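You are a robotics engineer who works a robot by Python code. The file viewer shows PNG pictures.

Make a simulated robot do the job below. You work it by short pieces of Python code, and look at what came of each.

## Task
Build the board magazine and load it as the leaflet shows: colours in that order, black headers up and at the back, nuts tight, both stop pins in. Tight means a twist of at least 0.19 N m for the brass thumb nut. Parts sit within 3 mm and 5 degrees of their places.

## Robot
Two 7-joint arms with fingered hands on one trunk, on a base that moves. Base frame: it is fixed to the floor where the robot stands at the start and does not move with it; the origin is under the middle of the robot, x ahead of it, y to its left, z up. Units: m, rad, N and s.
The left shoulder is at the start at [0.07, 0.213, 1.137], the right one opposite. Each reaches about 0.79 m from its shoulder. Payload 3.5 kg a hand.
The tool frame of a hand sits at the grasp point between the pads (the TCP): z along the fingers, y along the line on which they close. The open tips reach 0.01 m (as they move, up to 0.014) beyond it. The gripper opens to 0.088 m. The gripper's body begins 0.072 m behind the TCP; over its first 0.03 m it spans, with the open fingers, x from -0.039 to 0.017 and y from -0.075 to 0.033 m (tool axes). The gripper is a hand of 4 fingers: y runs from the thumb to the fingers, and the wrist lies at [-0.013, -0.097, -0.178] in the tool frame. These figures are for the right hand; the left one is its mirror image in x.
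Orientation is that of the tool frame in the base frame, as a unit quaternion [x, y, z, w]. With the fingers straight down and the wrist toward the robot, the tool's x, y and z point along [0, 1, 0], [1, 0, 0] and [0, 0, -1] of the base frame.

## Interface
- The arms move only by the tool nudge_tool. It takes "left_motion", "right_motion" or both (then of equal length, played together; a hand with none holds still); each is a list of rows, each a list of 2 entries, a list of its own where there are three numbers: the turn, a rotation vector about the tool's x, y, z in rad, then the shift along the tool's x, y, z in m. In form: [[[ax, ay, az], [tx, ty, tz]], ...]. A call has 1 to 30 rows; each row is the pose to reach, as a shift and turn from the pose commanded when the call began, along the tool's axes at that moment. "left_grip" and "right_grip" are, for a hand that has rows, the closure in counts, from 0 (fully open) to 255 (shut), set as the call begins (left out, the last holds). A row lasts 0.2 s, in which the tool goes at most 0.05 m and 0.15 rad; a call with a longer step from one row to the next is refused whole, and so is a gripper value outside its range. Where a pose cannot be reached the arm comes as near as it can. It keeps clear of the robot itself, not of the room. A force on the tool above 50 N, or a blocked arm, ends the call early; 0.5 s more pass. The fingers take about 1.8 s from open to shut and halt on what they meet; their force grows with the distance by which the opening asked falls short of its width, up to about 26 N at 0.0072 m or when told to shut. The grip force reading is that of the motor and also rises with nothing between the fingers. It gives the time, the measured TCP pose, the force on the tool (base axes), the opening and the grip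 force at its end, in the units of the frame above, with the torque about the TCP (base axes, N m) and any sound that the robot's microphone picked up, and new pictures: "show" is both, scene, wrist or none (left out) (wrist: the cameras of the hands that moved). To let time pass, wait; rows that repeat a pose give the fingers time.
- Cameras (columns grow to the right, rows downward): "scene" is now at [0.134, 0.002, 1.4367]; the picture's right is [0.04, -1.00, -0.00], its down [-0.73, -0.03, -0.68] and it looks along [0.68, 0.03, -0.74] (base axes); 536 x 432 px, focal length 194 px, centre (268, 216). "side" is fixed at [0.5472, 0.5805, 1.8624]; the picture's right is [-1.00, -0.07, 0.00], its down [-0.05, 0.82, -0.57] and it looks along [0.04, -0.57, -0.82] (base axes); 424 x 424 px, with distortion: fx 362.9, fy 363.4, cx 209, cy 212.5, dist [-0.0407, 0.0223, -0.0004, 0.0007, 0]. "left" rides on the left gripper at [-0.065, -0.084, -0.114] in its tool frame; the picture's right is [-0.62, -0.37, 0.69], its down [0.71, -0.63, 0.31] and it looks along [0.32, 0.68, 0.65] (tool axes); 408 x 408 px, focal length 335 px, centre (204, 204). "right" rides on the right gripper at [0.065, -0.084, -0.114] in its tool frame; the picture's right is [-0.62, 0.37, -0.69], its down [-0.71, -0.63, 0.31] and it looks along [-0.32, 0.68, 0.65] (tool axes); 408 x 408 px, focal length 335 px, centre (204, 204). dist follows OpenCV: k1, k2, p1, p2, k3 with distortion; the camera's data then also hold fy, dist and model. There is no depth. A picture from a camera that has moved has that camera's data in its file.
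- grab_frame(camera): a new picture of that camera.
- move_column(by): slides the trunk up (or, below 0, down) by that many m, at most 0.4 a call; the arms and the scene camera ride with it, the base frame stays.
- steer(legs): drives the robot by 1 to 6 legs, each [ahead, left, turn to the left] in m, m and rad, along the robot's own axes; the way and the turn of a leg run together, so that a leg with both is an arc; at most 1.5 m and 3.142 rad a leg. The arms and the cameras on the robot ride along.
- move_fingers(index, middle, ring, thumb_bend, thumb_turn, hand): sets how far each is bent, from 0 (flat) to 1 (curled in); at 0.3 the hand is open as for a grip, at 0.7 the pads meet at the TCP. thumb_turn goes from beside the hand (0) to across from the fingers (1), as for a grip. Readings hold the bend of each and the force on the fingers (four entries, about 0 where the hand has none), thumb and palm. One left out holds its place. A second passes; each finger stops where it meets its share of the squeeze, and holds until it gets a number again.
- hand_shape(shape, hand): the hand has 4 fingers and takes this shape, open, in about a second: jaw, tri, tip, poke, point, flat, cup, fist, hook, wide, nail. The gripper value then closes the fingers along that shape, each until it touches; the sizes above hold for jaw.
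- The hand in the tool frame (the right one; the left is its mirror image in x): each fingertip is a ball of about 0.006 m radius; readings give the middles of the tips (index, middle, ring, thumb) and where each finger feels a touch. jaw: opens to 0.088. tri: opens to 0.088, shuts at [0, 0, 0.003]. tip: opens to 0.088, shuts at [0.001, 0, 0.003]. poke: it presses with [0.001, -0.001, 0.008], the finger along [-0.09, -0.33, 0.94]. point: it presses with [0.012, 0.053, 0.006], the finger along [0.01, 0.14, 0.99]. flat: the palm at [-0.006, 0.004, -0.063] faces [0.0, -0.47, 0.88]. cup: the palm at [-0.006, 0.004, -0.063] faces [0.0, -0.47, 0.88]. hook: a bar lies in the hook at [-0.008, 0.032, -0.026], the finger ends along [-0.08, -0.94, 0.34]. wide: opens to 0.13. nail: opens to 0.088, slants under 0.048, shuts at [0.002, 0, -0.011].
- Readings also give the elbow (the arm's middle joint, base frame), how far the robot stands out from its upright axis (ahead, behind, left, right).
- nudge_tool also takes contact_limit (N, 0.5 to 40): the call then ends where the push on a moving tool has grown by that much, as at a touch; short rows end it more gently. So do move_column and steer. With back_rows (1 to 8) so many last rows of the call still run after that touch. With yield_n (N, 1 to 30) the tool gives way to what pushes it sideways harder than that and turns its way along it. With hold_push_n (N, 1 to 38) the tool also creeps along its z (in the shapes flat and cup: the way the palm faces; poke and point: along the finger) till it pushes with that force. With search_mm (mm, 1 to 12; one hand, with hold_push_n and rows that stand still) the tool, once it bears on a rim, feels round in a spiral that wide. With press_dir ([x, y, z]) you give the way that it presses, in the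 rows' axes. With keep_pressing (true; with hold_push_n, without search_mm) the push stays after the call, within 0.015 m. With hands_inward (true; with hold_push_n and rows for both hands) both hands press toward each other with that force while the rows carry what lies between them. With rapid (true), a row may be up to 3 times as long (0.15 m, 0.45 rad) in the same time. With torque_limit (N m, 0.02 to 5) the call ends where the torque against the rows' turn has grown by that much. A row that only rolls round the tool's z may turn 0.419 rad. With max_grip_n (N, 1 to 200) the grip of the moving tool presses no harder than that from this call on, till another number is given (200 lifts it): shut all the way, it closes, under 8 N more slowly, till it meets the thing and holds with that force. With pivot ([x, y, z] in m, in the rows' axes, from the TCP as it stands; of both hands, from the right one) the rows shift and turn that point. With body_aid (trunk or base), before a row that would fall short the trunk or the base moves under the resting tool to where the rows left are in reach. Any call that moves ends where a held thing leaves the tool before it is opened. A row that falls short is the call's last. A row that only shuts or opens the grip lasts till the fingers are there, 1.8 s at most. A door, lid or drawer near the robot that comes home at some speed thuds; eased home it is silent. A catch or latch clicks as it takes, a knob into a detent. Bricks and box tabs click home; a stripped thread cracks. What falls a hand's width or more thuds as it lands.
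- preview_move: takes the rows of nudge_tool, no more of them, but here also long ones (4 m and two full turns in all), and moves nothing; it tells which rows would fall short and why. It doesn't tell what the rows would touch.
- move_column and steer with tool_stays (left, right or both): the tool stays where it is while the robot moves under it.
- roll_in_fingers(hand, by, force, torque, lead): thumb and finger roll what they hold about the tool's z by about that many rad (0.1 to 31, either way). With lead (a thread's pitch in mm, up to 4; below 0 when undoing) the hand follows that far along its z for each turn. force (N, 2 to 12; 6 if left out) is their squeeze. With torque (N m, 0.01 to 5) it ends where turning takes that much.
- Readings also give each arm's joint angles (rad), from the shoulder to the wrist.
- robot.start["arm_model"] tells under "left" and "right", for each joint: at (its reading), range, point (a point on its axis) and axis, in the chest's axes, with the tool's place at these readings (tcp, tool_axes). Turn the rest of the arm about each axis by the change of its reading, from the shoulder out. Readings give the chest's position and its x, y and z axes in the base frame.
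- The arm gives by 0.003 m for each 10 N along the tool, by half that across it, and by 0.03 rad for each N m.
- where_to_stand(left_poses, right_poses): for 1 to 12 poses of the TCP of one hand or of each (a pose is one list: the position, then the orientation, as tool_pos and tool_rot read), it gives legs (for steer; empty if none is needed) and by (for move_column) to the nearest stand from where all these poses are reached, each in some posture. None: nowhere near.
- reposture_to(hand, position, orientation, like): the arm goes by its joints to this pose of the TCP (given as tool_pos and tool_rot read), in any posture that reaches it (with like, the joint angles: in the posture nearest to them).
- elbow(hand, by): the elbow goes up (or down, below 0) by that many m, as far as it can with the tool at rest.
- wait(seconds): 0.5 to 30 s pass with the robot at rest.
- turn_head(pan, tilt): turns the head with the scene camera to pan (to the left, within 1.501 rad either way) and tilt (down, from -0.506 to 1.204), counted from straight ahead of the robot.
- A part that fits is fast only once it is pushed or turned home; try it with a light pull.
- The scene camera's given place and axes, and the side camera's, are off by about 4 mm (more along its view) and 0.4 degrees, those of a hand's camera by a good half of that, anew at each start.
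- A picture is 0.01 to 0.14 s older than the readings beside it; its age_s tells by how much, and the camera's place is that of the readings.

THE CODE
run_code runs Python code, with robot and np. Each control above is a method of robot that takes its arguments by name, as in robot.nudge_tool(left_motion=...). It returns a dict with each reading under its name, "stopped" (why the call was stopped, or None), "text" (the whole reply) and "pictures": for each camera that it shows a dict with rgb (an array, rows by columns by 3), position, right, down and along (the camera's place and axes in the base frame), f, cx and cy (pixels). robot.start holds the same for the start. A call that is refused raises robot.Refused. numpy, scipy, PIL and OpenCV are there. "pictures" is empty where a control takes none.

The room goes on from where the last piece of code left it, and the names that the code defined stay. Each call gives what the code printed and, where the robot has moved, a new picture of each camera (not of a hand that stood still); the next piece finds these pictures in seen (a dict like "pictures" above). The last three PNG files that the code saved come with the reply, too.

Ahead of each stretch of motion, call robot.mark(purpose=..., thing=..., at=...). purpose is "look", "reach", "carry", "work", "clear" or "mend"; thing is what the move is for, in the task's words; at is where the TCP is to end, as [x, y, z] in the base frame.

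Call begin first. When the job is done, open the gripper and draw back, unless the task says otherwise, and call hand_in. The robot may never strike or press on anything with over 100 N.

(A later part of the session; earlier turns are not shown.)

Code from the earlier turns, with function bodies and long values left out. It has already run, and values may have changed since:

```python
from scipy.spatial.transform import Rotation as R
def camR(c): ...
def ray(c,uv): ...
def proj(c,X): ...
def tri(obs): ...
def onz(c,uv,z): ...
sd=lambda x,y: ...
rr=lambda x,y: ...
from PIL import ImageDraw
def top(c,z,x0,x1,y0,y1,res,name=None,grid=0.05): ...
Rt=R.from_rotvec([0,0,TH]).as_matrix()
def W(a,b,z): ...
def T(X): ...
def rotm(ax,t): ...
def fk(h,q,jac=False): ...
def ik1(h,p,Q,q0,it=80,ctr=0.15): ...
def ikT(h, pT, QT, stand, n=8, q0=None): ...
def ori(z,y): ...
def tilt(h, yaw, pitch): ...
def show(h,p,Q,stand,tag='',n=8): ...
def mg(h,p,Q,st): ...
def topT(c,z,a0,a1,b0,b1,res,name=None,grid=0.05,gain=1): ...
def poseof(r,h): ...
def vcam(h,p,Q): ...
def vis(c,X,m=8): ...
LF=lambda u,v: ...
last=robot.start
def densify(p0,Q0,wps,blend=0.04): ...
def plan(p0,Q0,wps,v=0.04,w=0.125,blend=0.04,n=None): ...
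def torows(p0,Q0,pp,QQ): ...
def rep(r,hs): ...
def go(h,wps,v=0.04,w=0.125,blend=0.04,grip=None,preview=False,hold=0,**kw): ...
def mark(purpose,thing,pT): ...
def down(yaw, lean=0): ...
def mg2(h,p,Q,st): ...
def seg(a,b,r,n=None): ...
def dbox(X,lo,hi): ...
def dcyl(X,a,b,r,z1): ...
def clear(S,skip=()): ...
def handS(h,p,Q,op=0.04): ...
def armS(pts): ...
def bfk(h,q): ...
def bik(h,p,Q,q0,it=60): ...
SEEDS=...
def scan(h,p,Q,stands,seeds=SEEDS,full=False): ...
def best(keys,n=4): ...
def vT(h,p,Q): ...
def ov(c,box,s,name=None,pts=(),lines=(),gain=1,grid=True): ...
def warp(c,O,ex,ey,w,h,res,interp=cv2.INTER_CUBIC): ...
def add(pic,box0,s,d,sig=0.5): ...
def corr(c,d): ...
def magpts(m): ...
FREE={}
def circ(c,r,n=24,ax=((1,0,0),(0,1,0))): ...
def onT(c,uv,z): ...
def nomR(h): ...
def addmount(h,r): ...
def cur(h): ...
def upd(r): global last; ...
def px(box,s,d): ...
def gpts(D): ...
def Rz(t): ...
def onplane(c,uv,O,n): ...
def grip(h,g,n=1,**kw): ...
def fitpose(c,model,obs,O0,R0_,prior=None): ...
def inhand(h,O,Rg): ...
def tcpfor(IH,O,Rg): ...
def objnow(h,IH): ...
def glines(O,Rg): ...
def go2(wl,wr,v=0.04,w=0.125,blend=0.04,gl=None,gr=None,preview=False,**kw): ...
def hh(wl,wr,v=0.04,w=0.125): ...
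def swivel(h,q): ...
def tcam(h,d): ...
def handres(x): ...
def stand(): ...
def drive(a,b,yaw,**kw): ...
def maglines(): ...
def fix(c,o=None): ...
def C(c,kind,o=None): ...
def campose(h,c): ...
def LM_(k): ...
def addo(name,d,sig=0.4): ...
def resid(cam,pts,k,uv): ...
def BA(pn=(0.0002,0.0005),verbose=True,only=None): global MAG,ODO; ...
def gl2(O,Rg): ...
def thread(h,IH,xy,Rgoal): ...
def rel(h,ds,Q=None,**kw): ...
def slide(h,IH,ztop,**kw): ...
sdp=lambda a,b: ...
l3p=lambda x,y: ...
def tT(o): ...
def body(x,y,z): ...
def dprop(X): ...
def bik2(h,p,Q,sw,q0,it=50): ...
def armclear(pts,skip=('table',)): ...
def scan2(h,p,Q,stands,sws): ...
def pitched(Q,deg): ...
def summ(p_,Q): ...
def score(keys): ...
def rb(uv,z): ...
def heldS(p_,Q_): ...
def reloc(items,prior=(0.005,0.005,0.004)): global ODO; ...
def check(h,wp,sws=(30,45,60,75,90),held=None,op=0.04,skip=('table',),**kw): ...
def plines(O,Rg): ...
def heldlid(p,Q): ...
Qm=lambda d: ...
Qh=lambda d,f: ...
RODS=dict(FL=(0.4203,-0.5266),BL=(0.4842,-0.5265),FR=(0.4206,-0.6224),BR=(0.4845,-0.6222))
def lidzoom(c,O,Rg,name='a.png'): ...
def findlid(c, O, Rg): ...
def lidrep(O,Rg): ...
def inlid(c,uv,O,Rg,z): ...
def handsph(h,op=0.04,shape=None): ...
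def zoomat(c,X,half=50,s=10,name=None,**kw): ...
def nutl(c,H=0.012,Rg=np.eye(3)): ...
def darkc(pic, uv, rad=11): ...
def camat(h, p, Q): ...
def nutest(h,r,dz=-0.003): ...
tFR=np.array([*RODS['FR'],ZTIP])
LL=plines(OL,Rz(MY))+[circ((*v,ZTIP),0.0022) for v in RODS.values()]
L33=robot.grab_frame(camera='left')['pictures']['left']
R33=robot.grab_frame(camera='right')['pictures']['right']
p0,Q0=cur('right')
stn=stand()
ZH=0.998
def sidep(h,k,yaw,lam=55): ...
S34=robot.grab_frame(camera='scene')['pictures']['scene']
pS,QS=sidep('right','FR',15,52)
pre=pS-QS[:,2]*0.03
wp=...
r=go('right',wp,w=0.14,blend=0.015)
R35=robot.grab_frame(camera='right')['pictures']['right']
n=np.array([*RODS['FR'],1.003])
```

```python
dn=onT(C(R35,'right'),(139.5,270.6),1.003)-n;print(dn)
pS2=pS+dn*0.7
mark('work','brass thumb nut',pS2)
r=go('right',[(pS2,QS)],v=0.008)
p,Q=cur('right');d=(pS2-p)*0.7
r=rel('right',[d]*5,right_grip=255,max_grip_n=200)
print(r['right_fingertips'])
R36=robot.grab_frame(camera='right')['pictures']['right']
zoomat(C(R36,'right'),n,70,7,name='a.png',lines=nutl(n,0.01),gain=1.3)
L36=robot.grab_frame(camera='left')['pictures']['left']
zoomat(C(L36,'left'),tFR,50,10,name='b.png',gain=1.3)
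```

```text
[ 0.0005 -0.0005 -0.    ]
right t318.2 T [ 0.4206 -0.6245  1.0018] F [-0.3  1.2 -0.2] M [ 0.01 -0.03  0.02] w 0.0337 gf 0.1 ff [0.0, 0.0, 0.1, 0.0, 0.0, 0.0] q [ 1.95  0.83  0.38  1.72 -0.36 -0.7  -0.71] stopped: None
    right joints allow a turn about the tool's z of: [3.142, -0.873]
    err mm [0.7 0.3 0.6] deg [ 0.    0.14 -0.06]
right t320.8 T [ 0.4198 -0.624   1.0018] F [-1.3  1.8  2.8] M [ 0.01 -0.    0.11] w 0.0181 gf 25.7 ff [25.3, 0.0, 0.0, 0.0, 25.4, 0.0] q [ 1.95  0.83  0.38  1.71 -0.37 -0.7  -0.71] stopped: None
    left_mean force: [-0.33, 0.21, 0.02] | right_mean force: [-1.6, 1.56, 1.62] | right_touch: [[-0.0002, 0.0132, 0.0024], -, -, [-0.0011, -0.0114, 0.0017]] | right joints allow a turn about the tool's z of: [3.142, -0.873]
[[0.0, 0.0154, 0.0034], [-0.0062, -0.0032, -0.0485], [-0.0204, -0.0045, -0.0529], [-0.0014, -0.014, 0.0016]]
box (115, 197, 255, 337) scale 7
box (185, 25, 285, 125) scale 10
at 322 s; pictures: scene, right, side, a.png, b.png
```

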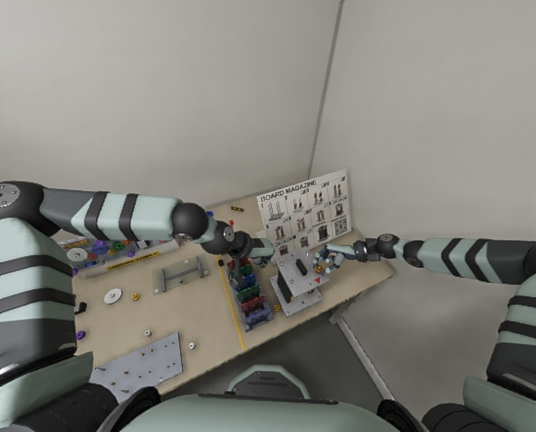

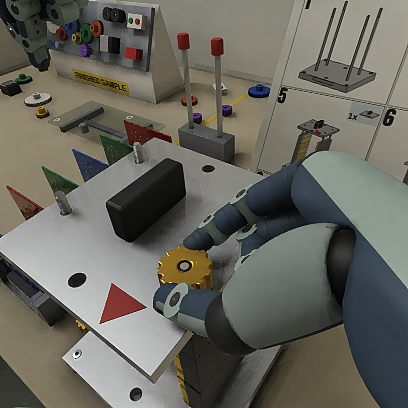

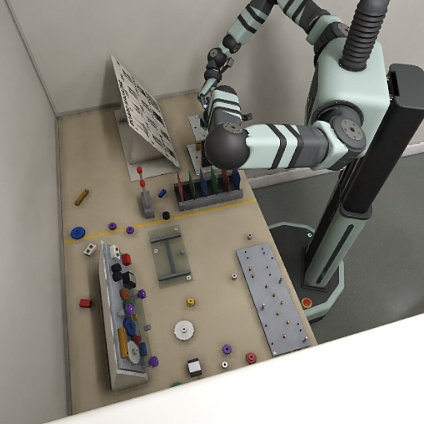

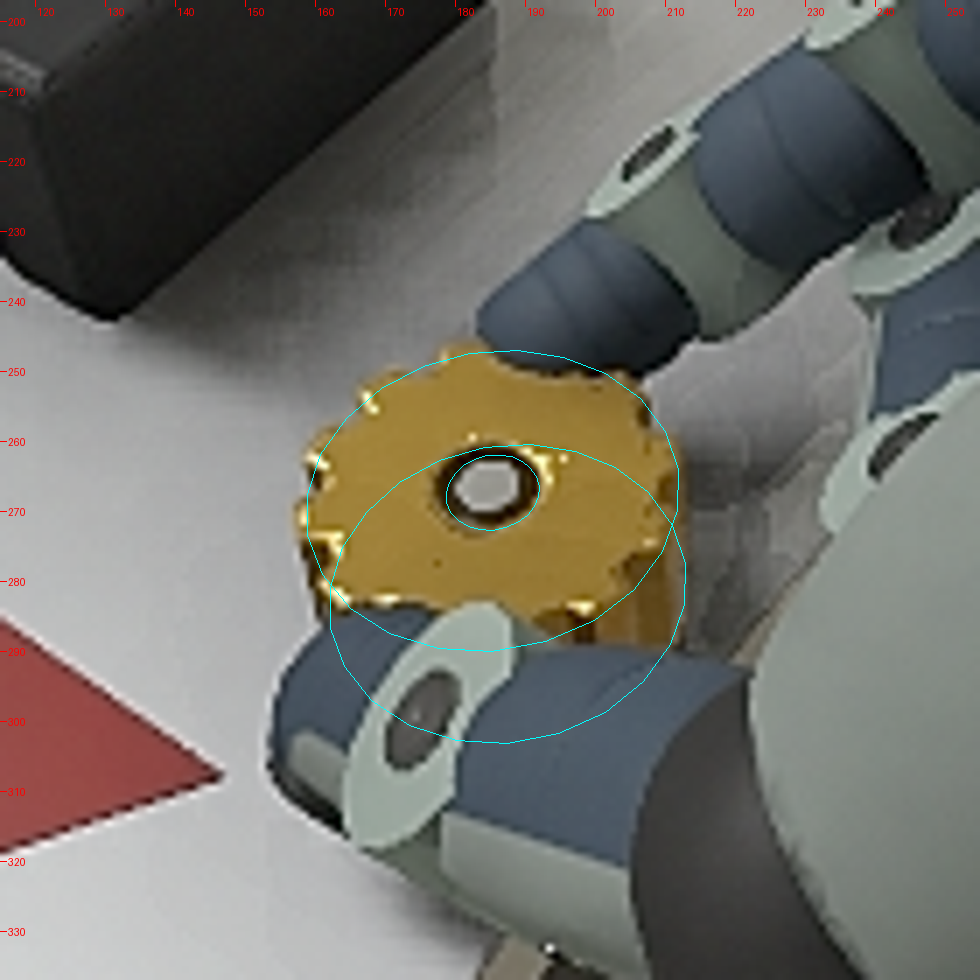

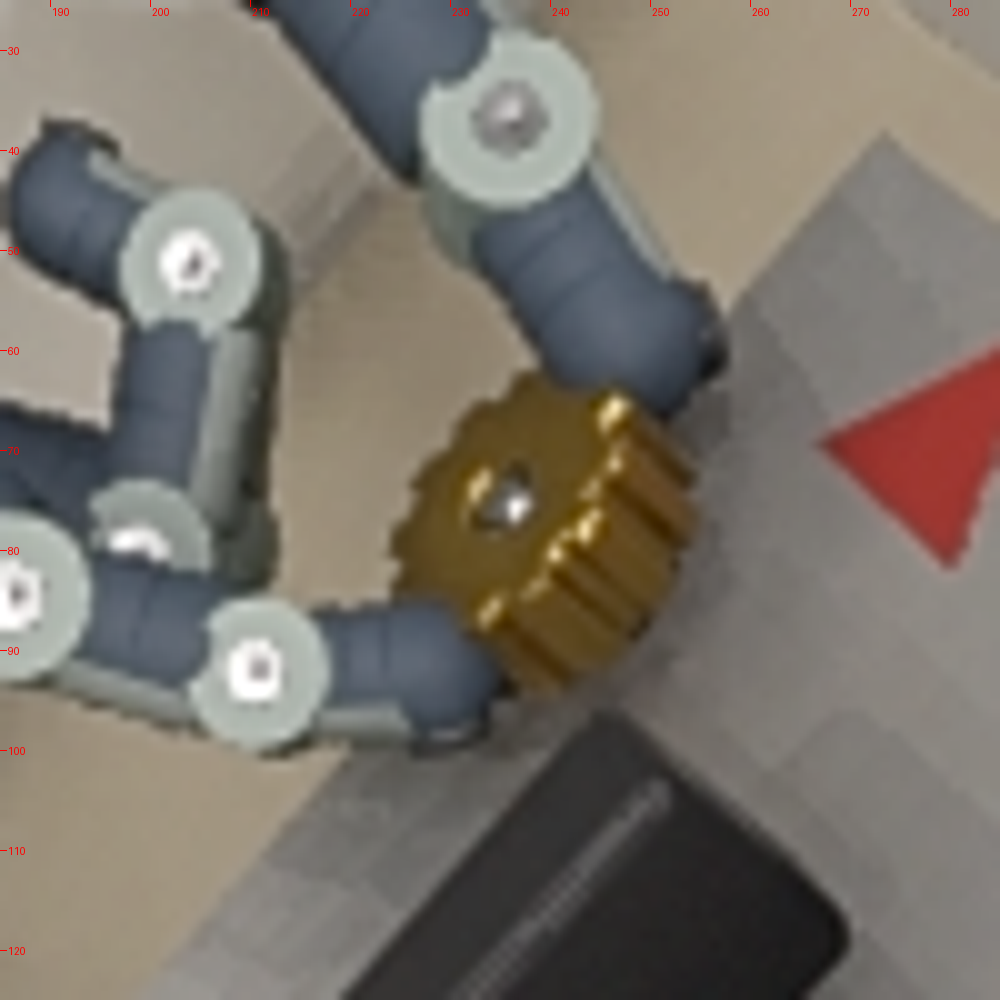

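```python
def mz(h,k,r):
    p,Q=poseof(r,h);F=T(r[h+'_wrist_force']);M=T(r[h+'_wrist_torque']);p=cur(h)[0]
    return round(float(M[2]+np.cross(p-np.array([*RODS[k],p[2]]),F)[2]),3)
def twist(h,k,deg,lim,step=1.5,**kw):
    p0,Q0=cur(h);t=np.array(last[h+'_fingertips']);m=p0+Q0@((t[0]+t[3])/2)
    n_=int(np.ceil(deg/step));pp=[];QQ=[]
    for d_ in np.linspace(0,deg,n_+1)[1:]:
        Rr=Rz(-np.radians(d_));pp.append(m+Rr@(p0-m));QQ.append(Rr@Q0)
    r=upd(robot.nudge_tool(**{h+'_motion':torows(p0,Q0,pp,QQ)},torque_limit=lim,**kw));rep(r,[h])
    p,Q=cur(h);print('turned',np.round(np.degrees(R.from_matrix(Q@Q0.T).as_rotvec()),1),'Mz',mz(h,k,r),r[h+'_fingertips']);return r
mark('work','brass thumb nut',pS2)
r=twist('right','FR',24,0.16)
R37=robot.grab_frame(camera='right')['pictures']['right']
zoomat(C(R37,'right'),n,70,7,name='a.png',gain=1.3)
L37=robot.grab_frame(camera='left')['pictures']['left']
zoomat(C(L37,'left'),tFR,50,10,name='b.png',gain=1.3)
```

```text
right t326.8 T [ 0.4258 -0.6187  1.0023] F [ 8.9  5.7 -1.2] M [-0.01 -0.02  0.07] w 0.009 gf 25.6 ff [23.0, 0.0, 0.0, 0.0, 0.0, 0.1] q [ 2.03  0.97  0.32  1.97 -0.34 -0.29 -0.68] stopped: stopped in row 15 (right hand): the held thing left the tool; the commanded pose is now the measured one
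    right_touch: [[0.0019, 0.0068, -0.0006], -, -, -] | right joints allow a turn about the tool's z of: [4.712, -1.396] | stopped in row 15 (right hand): the held thing left the tool; the commanded pose is now the measured one
turned [  0.2  -0.2 -20.2] Mz 0.063 [[0.0012, 0.0079, 0.0021], [-0.007, -0.0023, -0.0502], [-0.0206, -0.0043, -0.0548], [0.0081, 0.0088, -0.0049]]
box (121, 213, 261, 353) scale 7
box (186, 21, 286, 121) scale 10
at 328 s; pictures: scene, right, side, a.png, b.png
```

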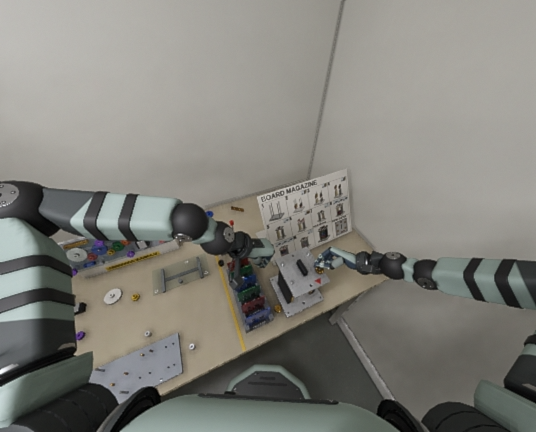

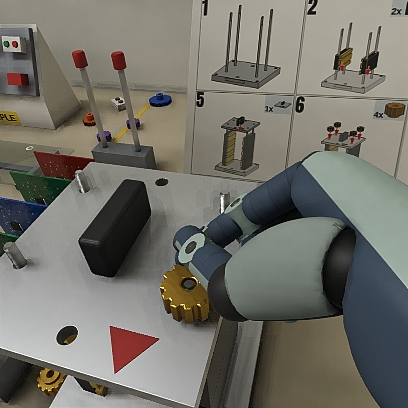

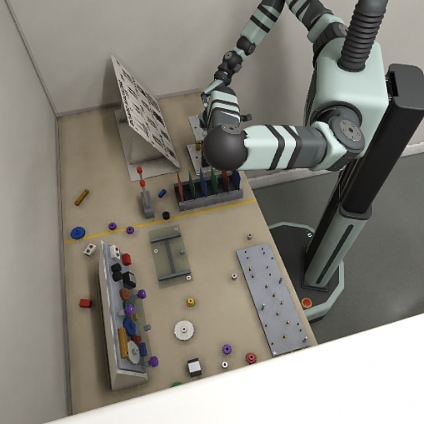

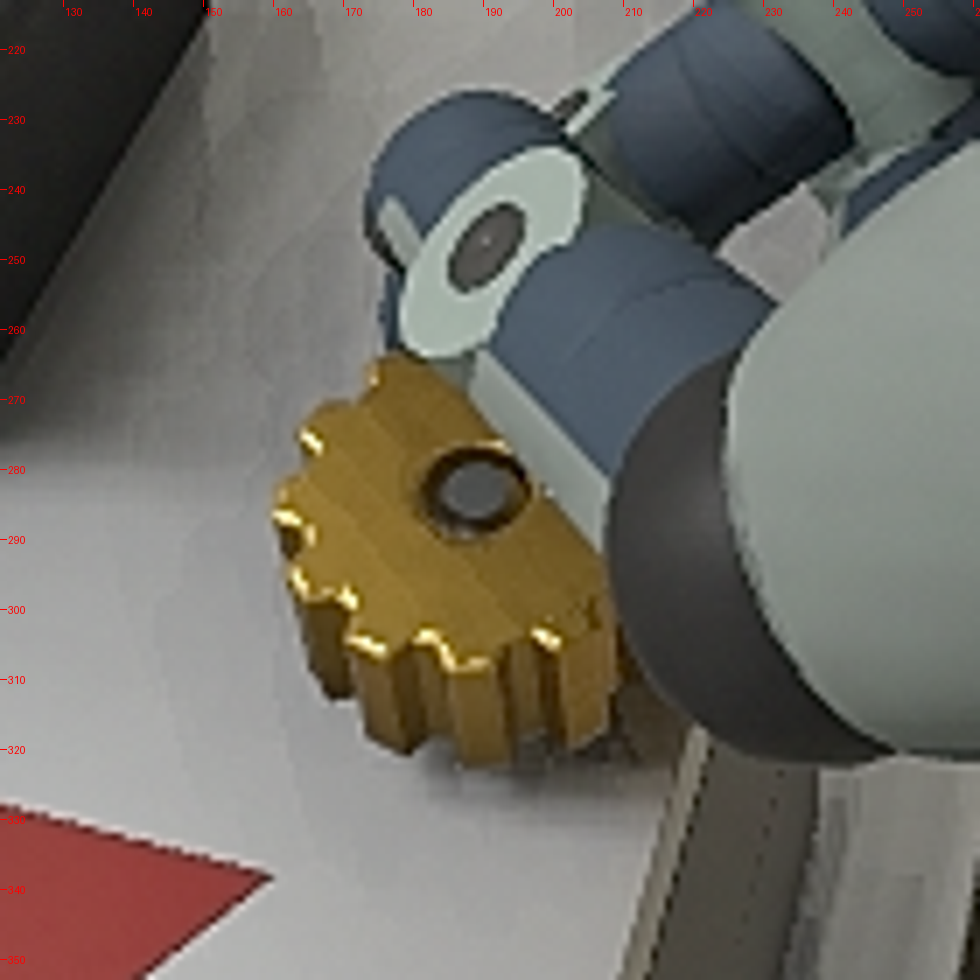

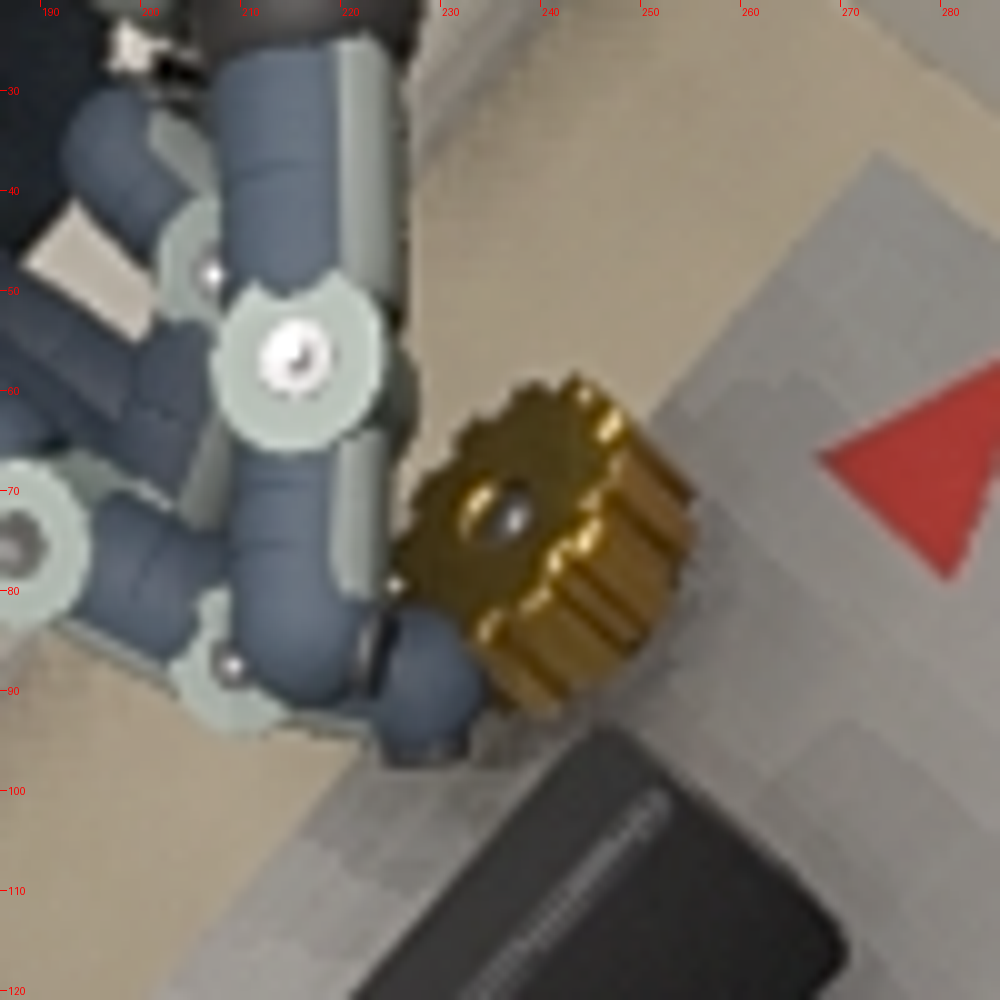

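```python
p0,Q0=cur('right')
pS,QS=sidep('right','FR',6,64);pS=pS+[0.0004,-0.0004,-0.0006]
mark('mend','brass thumb nut',pS)
r=rel('right',[(0,0,0),(0,-0.001,0.003),(-0.001,-0.003,0.008),(-0.002,-0.005,0.011),(-0.003,-0.006,0.012)],right_grip=150)
print(r['right_fingertips'])
r=go('right',[(pS+[0,-0.004,0.007],QS),(pS,QS)],v=0.004,w=0.08,blend=0.003)
print(r['right_fingertips'])
R38=robot.grab_frame(camera='right')['pictures']['right']
zoomat(C(R38,'right'),n,70,7,name='a.png',lines=nutl(n,0.01),gain=1.3)
L38=robot.grab_frame(camera='left')['pictures']['left']
p,Q=cur('right');tp=[p+Q@np.array(t) for t in np.array(r['right_fingertips'])[[0,3]]];print(tp)
zoomat(C(L38,'left'),tFR,50,10,name='b.png',gain=1.3,pts=tp,lines=nutl(n,0.01))
```

```text
right t332.7 T [ 0.419  -0.6268  1.0134] F [ 0.4 -0.   0.2] M [0.01 0.01 0.01] w 0.0376 gf 0.1 ff [0.0, 0.0, 0.0, 0.0, 0.0, 0.1] q [ 2.1   1.    0.29  1.98 -0.31 -0.32 -0.67] stopped: None
    right joints allow a turn about the tool's z of: [4.712, -1.396]
[[0.0001, 0.0243, 0.0026], [-0.0084, -0.0029, -0.0387], [-0.0207, -0.0065, -0.0468], [-0.0007, -0.0255, 0.0018]]
right t334.7 T [ 0.42   -0.6265  0.9992] F [-0.6 -0.3 -0.2] M [ 0.03 -0.01 -0.02] w 0.0376 gf 0.0 ff [0.1, 0.0, 0.0, 0.0, 0.0, 0.1] q [ 1.78  0.93  0.46  1.68 -0.51 -0.7  -0.55] stopped: None
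    right joints allow a turn about the tool's z of: [3.142, -0.873]
    err mm [ 0.3 -0.3 -0.3] deg [ 0.26 -0.26  0.11]
[[0.0001, 0.0243, 0.0026], [-0.0084, -0.0029, -0.0387], [-0.0207, -0.0065, -0.0468], [-0.0007, -0.0255, 0.0018]]
box (106, 194, 246, 334) scale 7
[array([ 0.4453, -0.6206,  0.9976]), array([ 0.3959, -0.6269,  0.9969])]
box (185, 25, 285, 125) scale 10
at 336 s; pictures: scene, right, side, a.png, b.png
```

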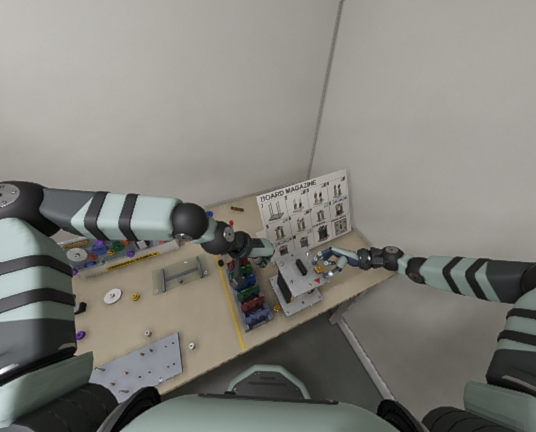

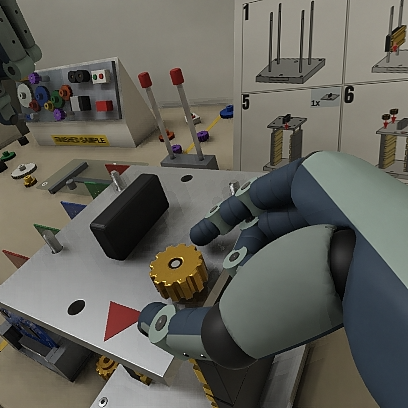

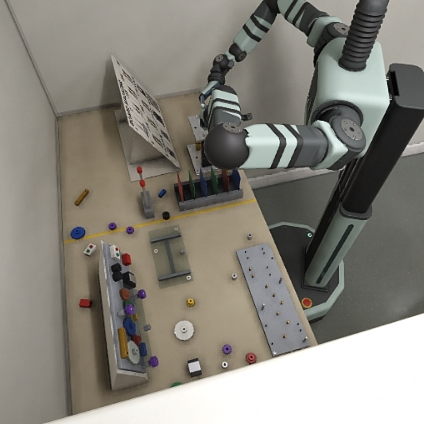

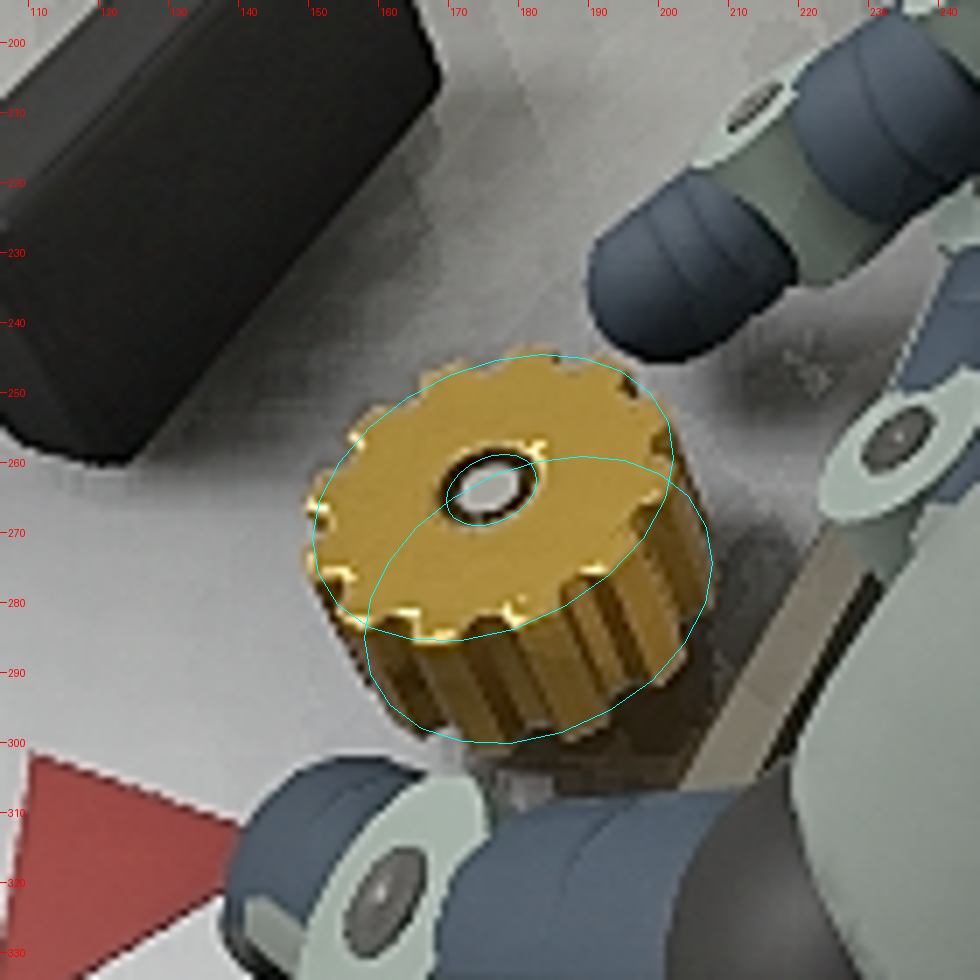

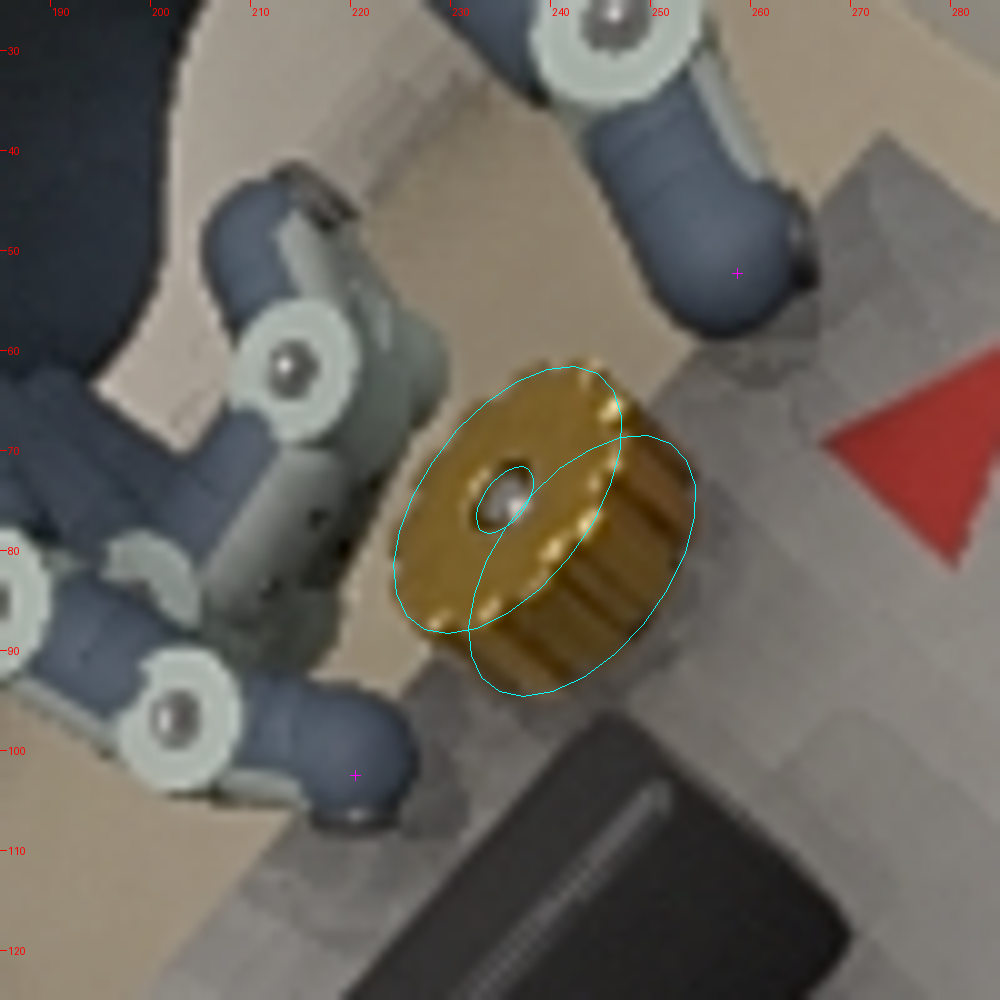

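```python
mark('work','brass thumb nut',pS)
r=rel('right',[(0,0.0012,0)]*5,right_grip=255)
print('Mz',mz('right','FR',r),r['right_fingertips'])
for i in range(4):
    r=twist('right','FR',3,0.2)
    m_=mz('right','FR',r)
    if m_>0.25 or r['stopped']: break
R39=robot.grab_frame(camera='right')['pictures']['right']
zoomat(C(R39,'right'),n,70,7,name='a.png',gain=1.3)
L39=robot.grab_frame(camera='left')['pictures']['left']
zoomat(C(L39,'left'),tFR,50,10,name='b.png',gain=1.3)
```

```text
right t337.8 T [ 0.4214 -0.6259  0.9983] F [ 1.3 -0.   0.2] M [-0.01  0.01 -0.03] w 0.0207 gf 25.8 ff [19.6, 0.0, 0.0, 0.0, 19.1, 0.1] q [ 1.79  0.93  0.46  1.69 -0.51 -0.69 -0.55] stopped: None
    left_mean force: [-0.09, 0.17, -0.21] | right_mean force: [0.14, 0.01, 0.04] | right_touch: [[0.0007, 0.0123, 0.0031], -, -, [-0.0009, -0.0122, 0.0022]] | right joints allow a turn about the tool's z of: [3.142, -0.873]
Mz -0.027 [[0.0, 0.0149, 0.0032], [-0.0071, -0.0029, -0.0419], [-0.0203, -0.0049, -0.0485], [0.0019, -0.0162, 0.0022]]
right t339.1 T [ 0.4199 -0.6251  0.9998] F [ 0.6 -0.7  0.8] M [ 0.05 -0.02 -0.03] w 0.0185 gf 20.6 ff [16.5, 0.0, 0.0, 0.1, 15.7, 0.1] q [ 1.81  0.95  0.44  1.73 -0.5  -0.63 -0.55] stopped: None
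    right_touch: [[0.0001, 0.0125, 0.0033], -, -, [0.0001, -0.0116, 0.0012]] | right joints allow a turn about the tool's z of: [3.142, -0.873]
turned [-0.   0.1 -2.8] Mz -0.03 [[0.0, 0.0149, 0.0032], [-0.0071, -0.0024, -0.0496], [-0.0215, -0.0042, -0.0546], [0.0002, -0.0163, 0.0019]]
right t340.7 T [ 0.4196 -0.6252  0.9995] F [-0.6 -0.2  0.1] M [-0.01  0.03 -0.03] w 0.0175 gf 26.3 ff [23.6, 0.0, 0.1, 0.0, 23.8, 0.1] q [ 1.82  0.97  0.43  1.76 -0.49 -0.58 -0.56] stopped: None
    right_touch: [[0.001, 0.0137, 0.0036], -, -, [0.0009, -0.0117, 0.0014]] | right joints allow a turn about the tool's z of: [3.142, -1.047]
turned [ 0.2  0.2 -2.6] Mz -0.031 [[0.0014, 0.015, 0.0028], [-0.0072, -0.0013, -0.0487], [-0.0215, -0.0042, -0.0546], [-0.0004, -0.0162, 0.0024]]
right t342.2 T [ 0.4194 -0.6253  0.9995] F [ 0.6 -0.   1.6] M [0.01 0.06 0.08] w 0.017 gf 26.1 ff [24.1, 0.0, 0.1, 0.1, 23.7, 0.0] q [ 1.82  1.    0.42  1.8  -0.5  -0.52 -0.57] stopped: None
    right_touch: [[0.0015, 0.013, 0.0031], -, -, [0.0, -0.012, 0.0023]] | right joints allow a turn about the tool's z of: [3.316, -1.047]
turned [-0.1 -0.6 -3.1] Mz 0.081 [[0.0014, 0.015, 0.0028], [-0.0072, -0.0013, -0.0487], [-0.0215, -0.0042, -0.0546], [-0.0004, -0.0162, 0.0024]]
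right t343.6 T [ 0.4194 -0.6254  0.9993] F [0.1 0.7 1.3] M [ 0.05 -0.02  0.13] w 0.0172 gf 26.0 ff [25.4, 0.0, 0.0, 0.1, 25.5, 0.0] q [ 1.84  1.02  0.41  1.85 -0.49 -0.46 -0.58] stopped: None
    right_touch: [[0.0009, 0.0127, 0.0026], -, -, [0.0005, -0.0109, 0.0017]] | right joints allow a turn about the tool's z of: [4.887, -1.047]
turned [-0.1  0.2 -2.8] Mz 0.129 [[0.0014, 0.015, 0.0028], [-0.0072, -0.0013, -0.0487], [-0.0215, -0.0042, -0.0546], [-0.0004, -0.0162, 0.0024]]
box (111, 194, 251, 334) scale 7
box (185, 25, 285, 125) scale 10
at 345 s; pictures: scene, right, side, a.png, b.png
```

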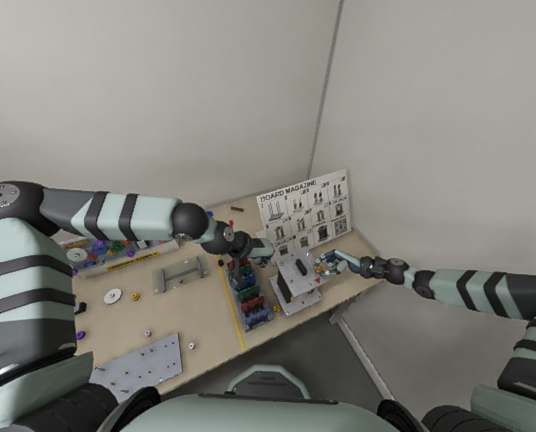

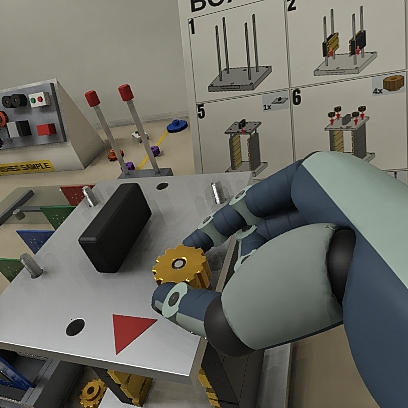

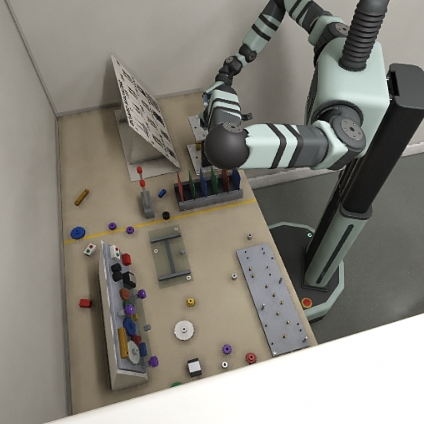

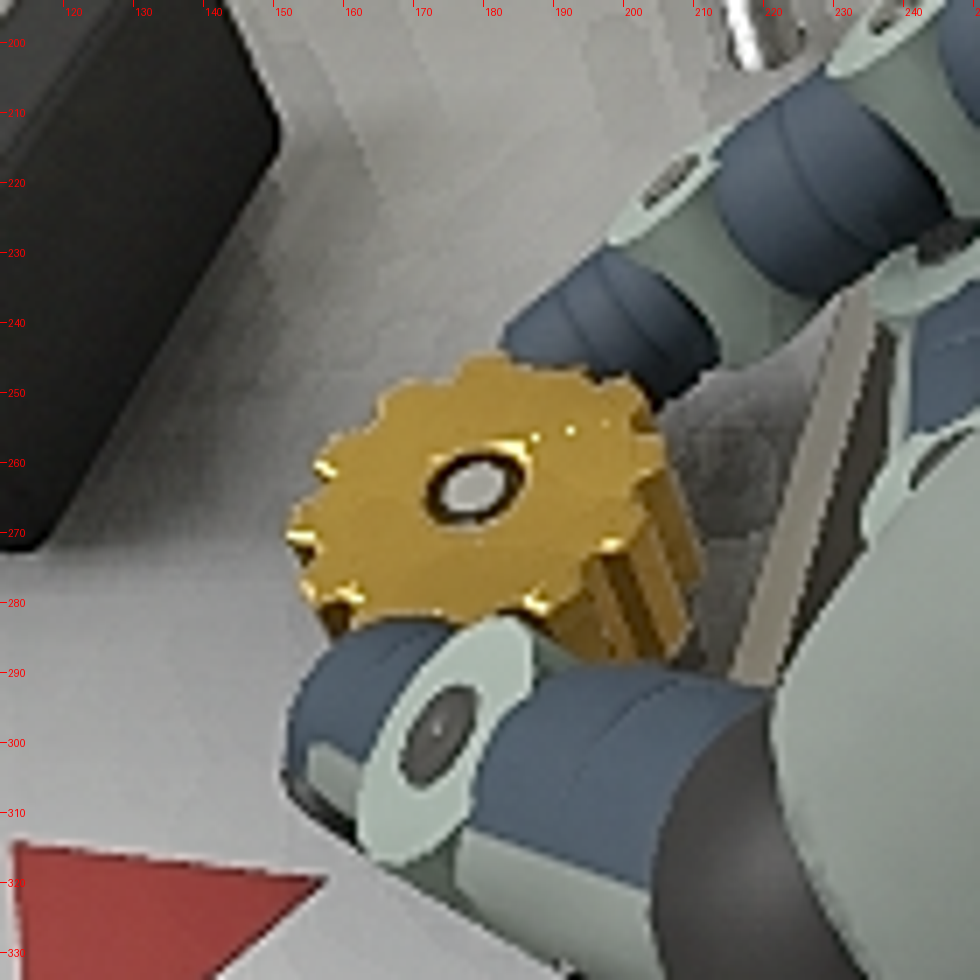

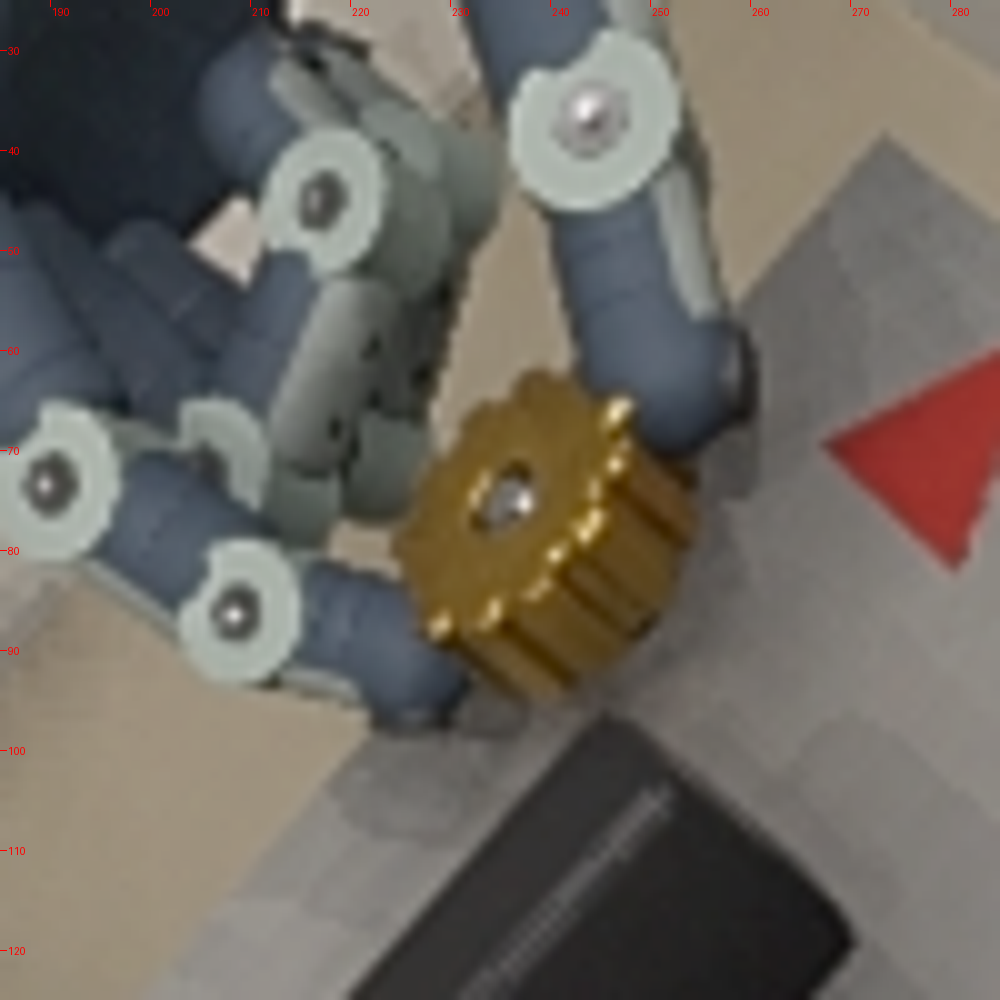

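```python
for i in range(4):
    r=twist('right','FR',3,0.2)
    m_=mz('right','FR',r)
    if m_>0.26 or r['stopped']: break
R40=robot.grab_frame(camera='right')['pictures']['right']
zoomat(C(R40,'right'),n,70,7,name='a.png',gain=1.3)
L40=robot.grab_frame(camera='left')['pictures']['left']
zoomat(C(L40,'left'),tFR,50,10,name='b.png',gain=1.3)
```

```text
right t348.0 T [ 0.4194 -0.6255  0.9995] F [-1.4  0.6  0. ] M [-0.   -0.03  0.21] w 0.017 gf 26.3 ff [24.6, 0.0, 0.0, 0.0, 25.4, 0.0] q [ 1.84  1.04  0.4   1.88 -0.49 -0.4  -0.58] stopped: None
    right_touch: [[0.0005, 0.0132, 0.0037], -, -, [0.0001, -0.0124, 0.0011]] | right joints allow a turn about the tool's z of: [4.887, -1.222]
turned [ 0.1  0.  -2.7] Mz 0.207 [[0.0014, 0.015, 0.0028], [-0.0072, -0.0013, -0.0487], [-0.0215, -0.0042, -0.0546], [-0.0004, -0.0162, 0.0024]]
right t349.6 T [ 0.4192 -0.6254  0.9995] F [-1.3 -0.5  0.4] M [-0.   -0.01  0.26] w 0.0171 gf 26.1 ff [25.5, 0.0, 0.0, 0.0, 26.3, 0.0] q [ 1.86  1.07  0.39  1.93 -0.48 -0.34 -0.59] stopped: None
    right_touch: [[0.0014, 0.0124, 0.0031], -, -, [0.0005, -0.0109, 0.0024]] | right joints allow a turn about the tool's z of: [4.712, -1.222]
turned [-0.2  0.3 -3. ] Mz 0.258 [[0.0014, 0.015, 0.0028], [-0.0072, -0.0013, -0.0487], [-0.0215, -0.0042, -0.0546], [-0.0004, -0.0162, 0.0024]]
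right t351.2 T [ 0.4189 -0.6253  0.9995] F [-0.5 -0.7  0.1] M [-0.    0.02  0.32] w 0.0171 gf 25.7 ff [26.3, 0.0, 0.0, 0.0, 26.6, 0.0] q [ 1.86  1.09  0.38  1.96 -0.49 -0.27 -0.61] stopped: None
    right_touch: [[0.0006, 0.014, 0.0027], -, -, [-0.0001, -0.0101, 0.0016]] | right joints allow a turn about the tool's z of: [4.712, -1.396]
turned [-0.  -0.3 -3. ] Mz 0.32 [[0.0014, 0.015, 0.0028], [-0.0072, -0.0013, -0.0487], [-0.0215, -0.0042, -0.0546], [-0.0004, -0.0162, 0.0024]]
box (110, 191, 250, 331) scale 7
box (185, 25, 285, 125) scale 10
at 352 s; pictures: scene, right, side, a.png, b.png
```

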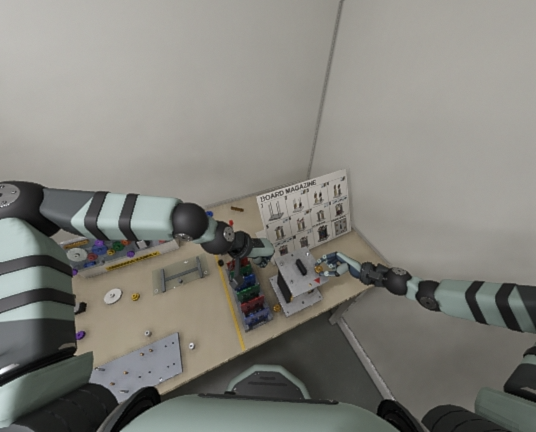

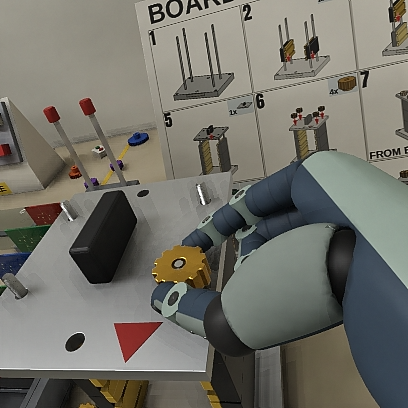

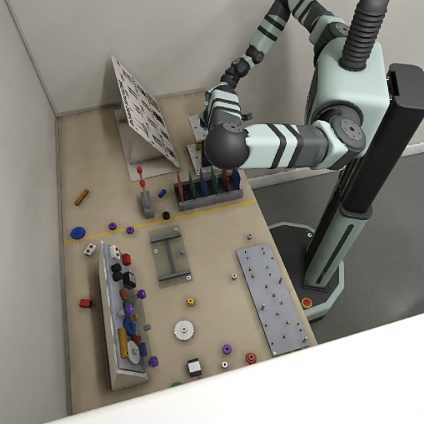

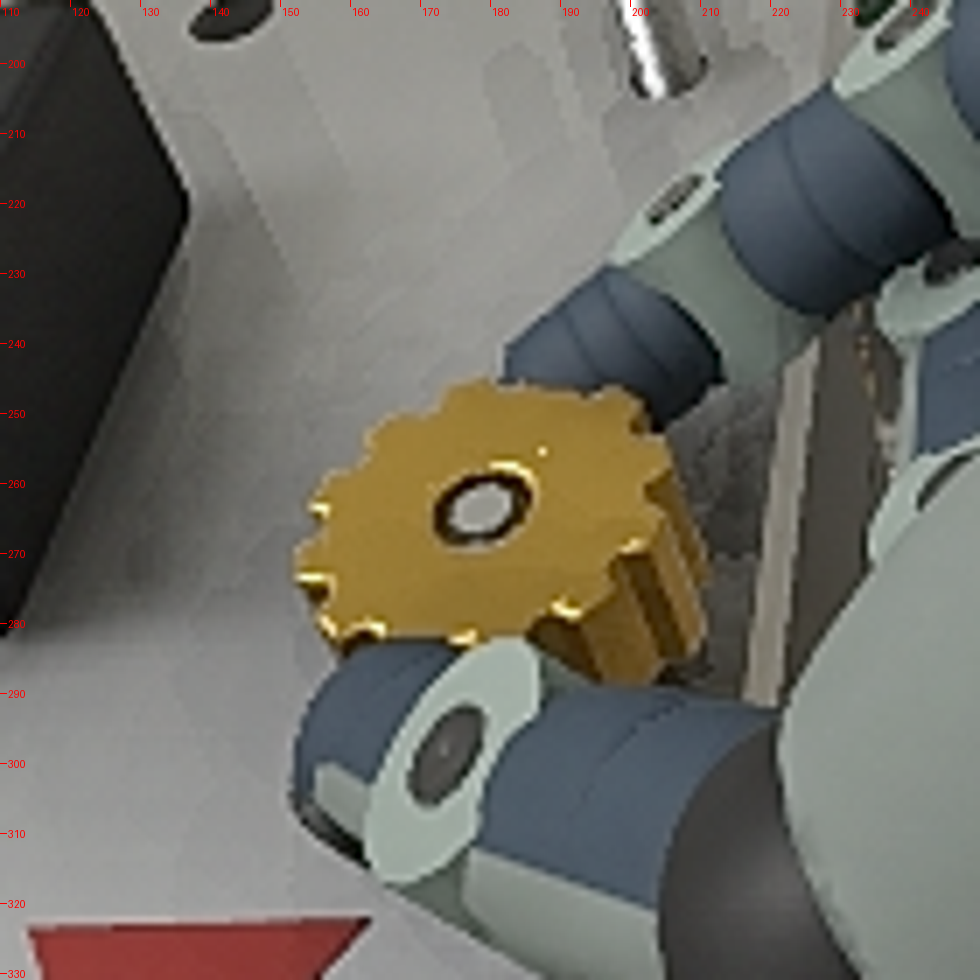

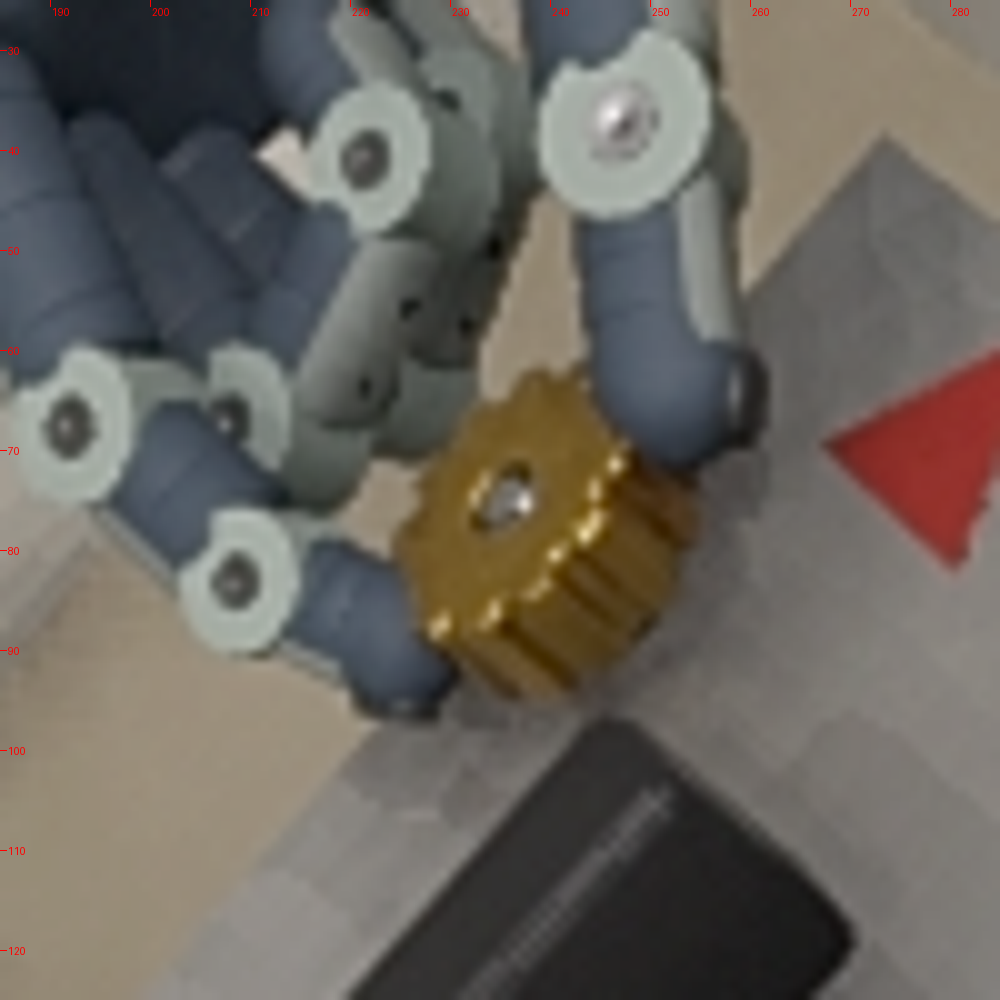

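```python
for nm,pic,b in (('a',R38,(82,342,132,392)),('b',R33,(0,115,50,165))):
    ov(C(pic,'right'),b,14,nm+'.png',gain=1.6)
def drawS(c,S,box,s,name,gain=1.3):
    im=ov(c,box,s,gain=gain);d=ImageDraw.Draw(im)
    for x in S:
        uv=(proj(c,x[:3]@Rt.T)-np.array(box[:2]))*s;z=(x[:3]@Rt.T-np.array(c['position']))@np.array(c['along']);rr=x[3]*c['f']/z*s
        d.ellipse([uv[0]-rr,uv[1]-rr,uv[0]+rr,uv[1]+rr],outline=(255,255,0))
    im.save(name);return im
drawS(C(L33,'left'),handS('right',*campose('right',R33),0.034),(110,0,290,130),6,'c.png')
```

```text
at 352 s; pictures: a.png, b.png, c.png
```

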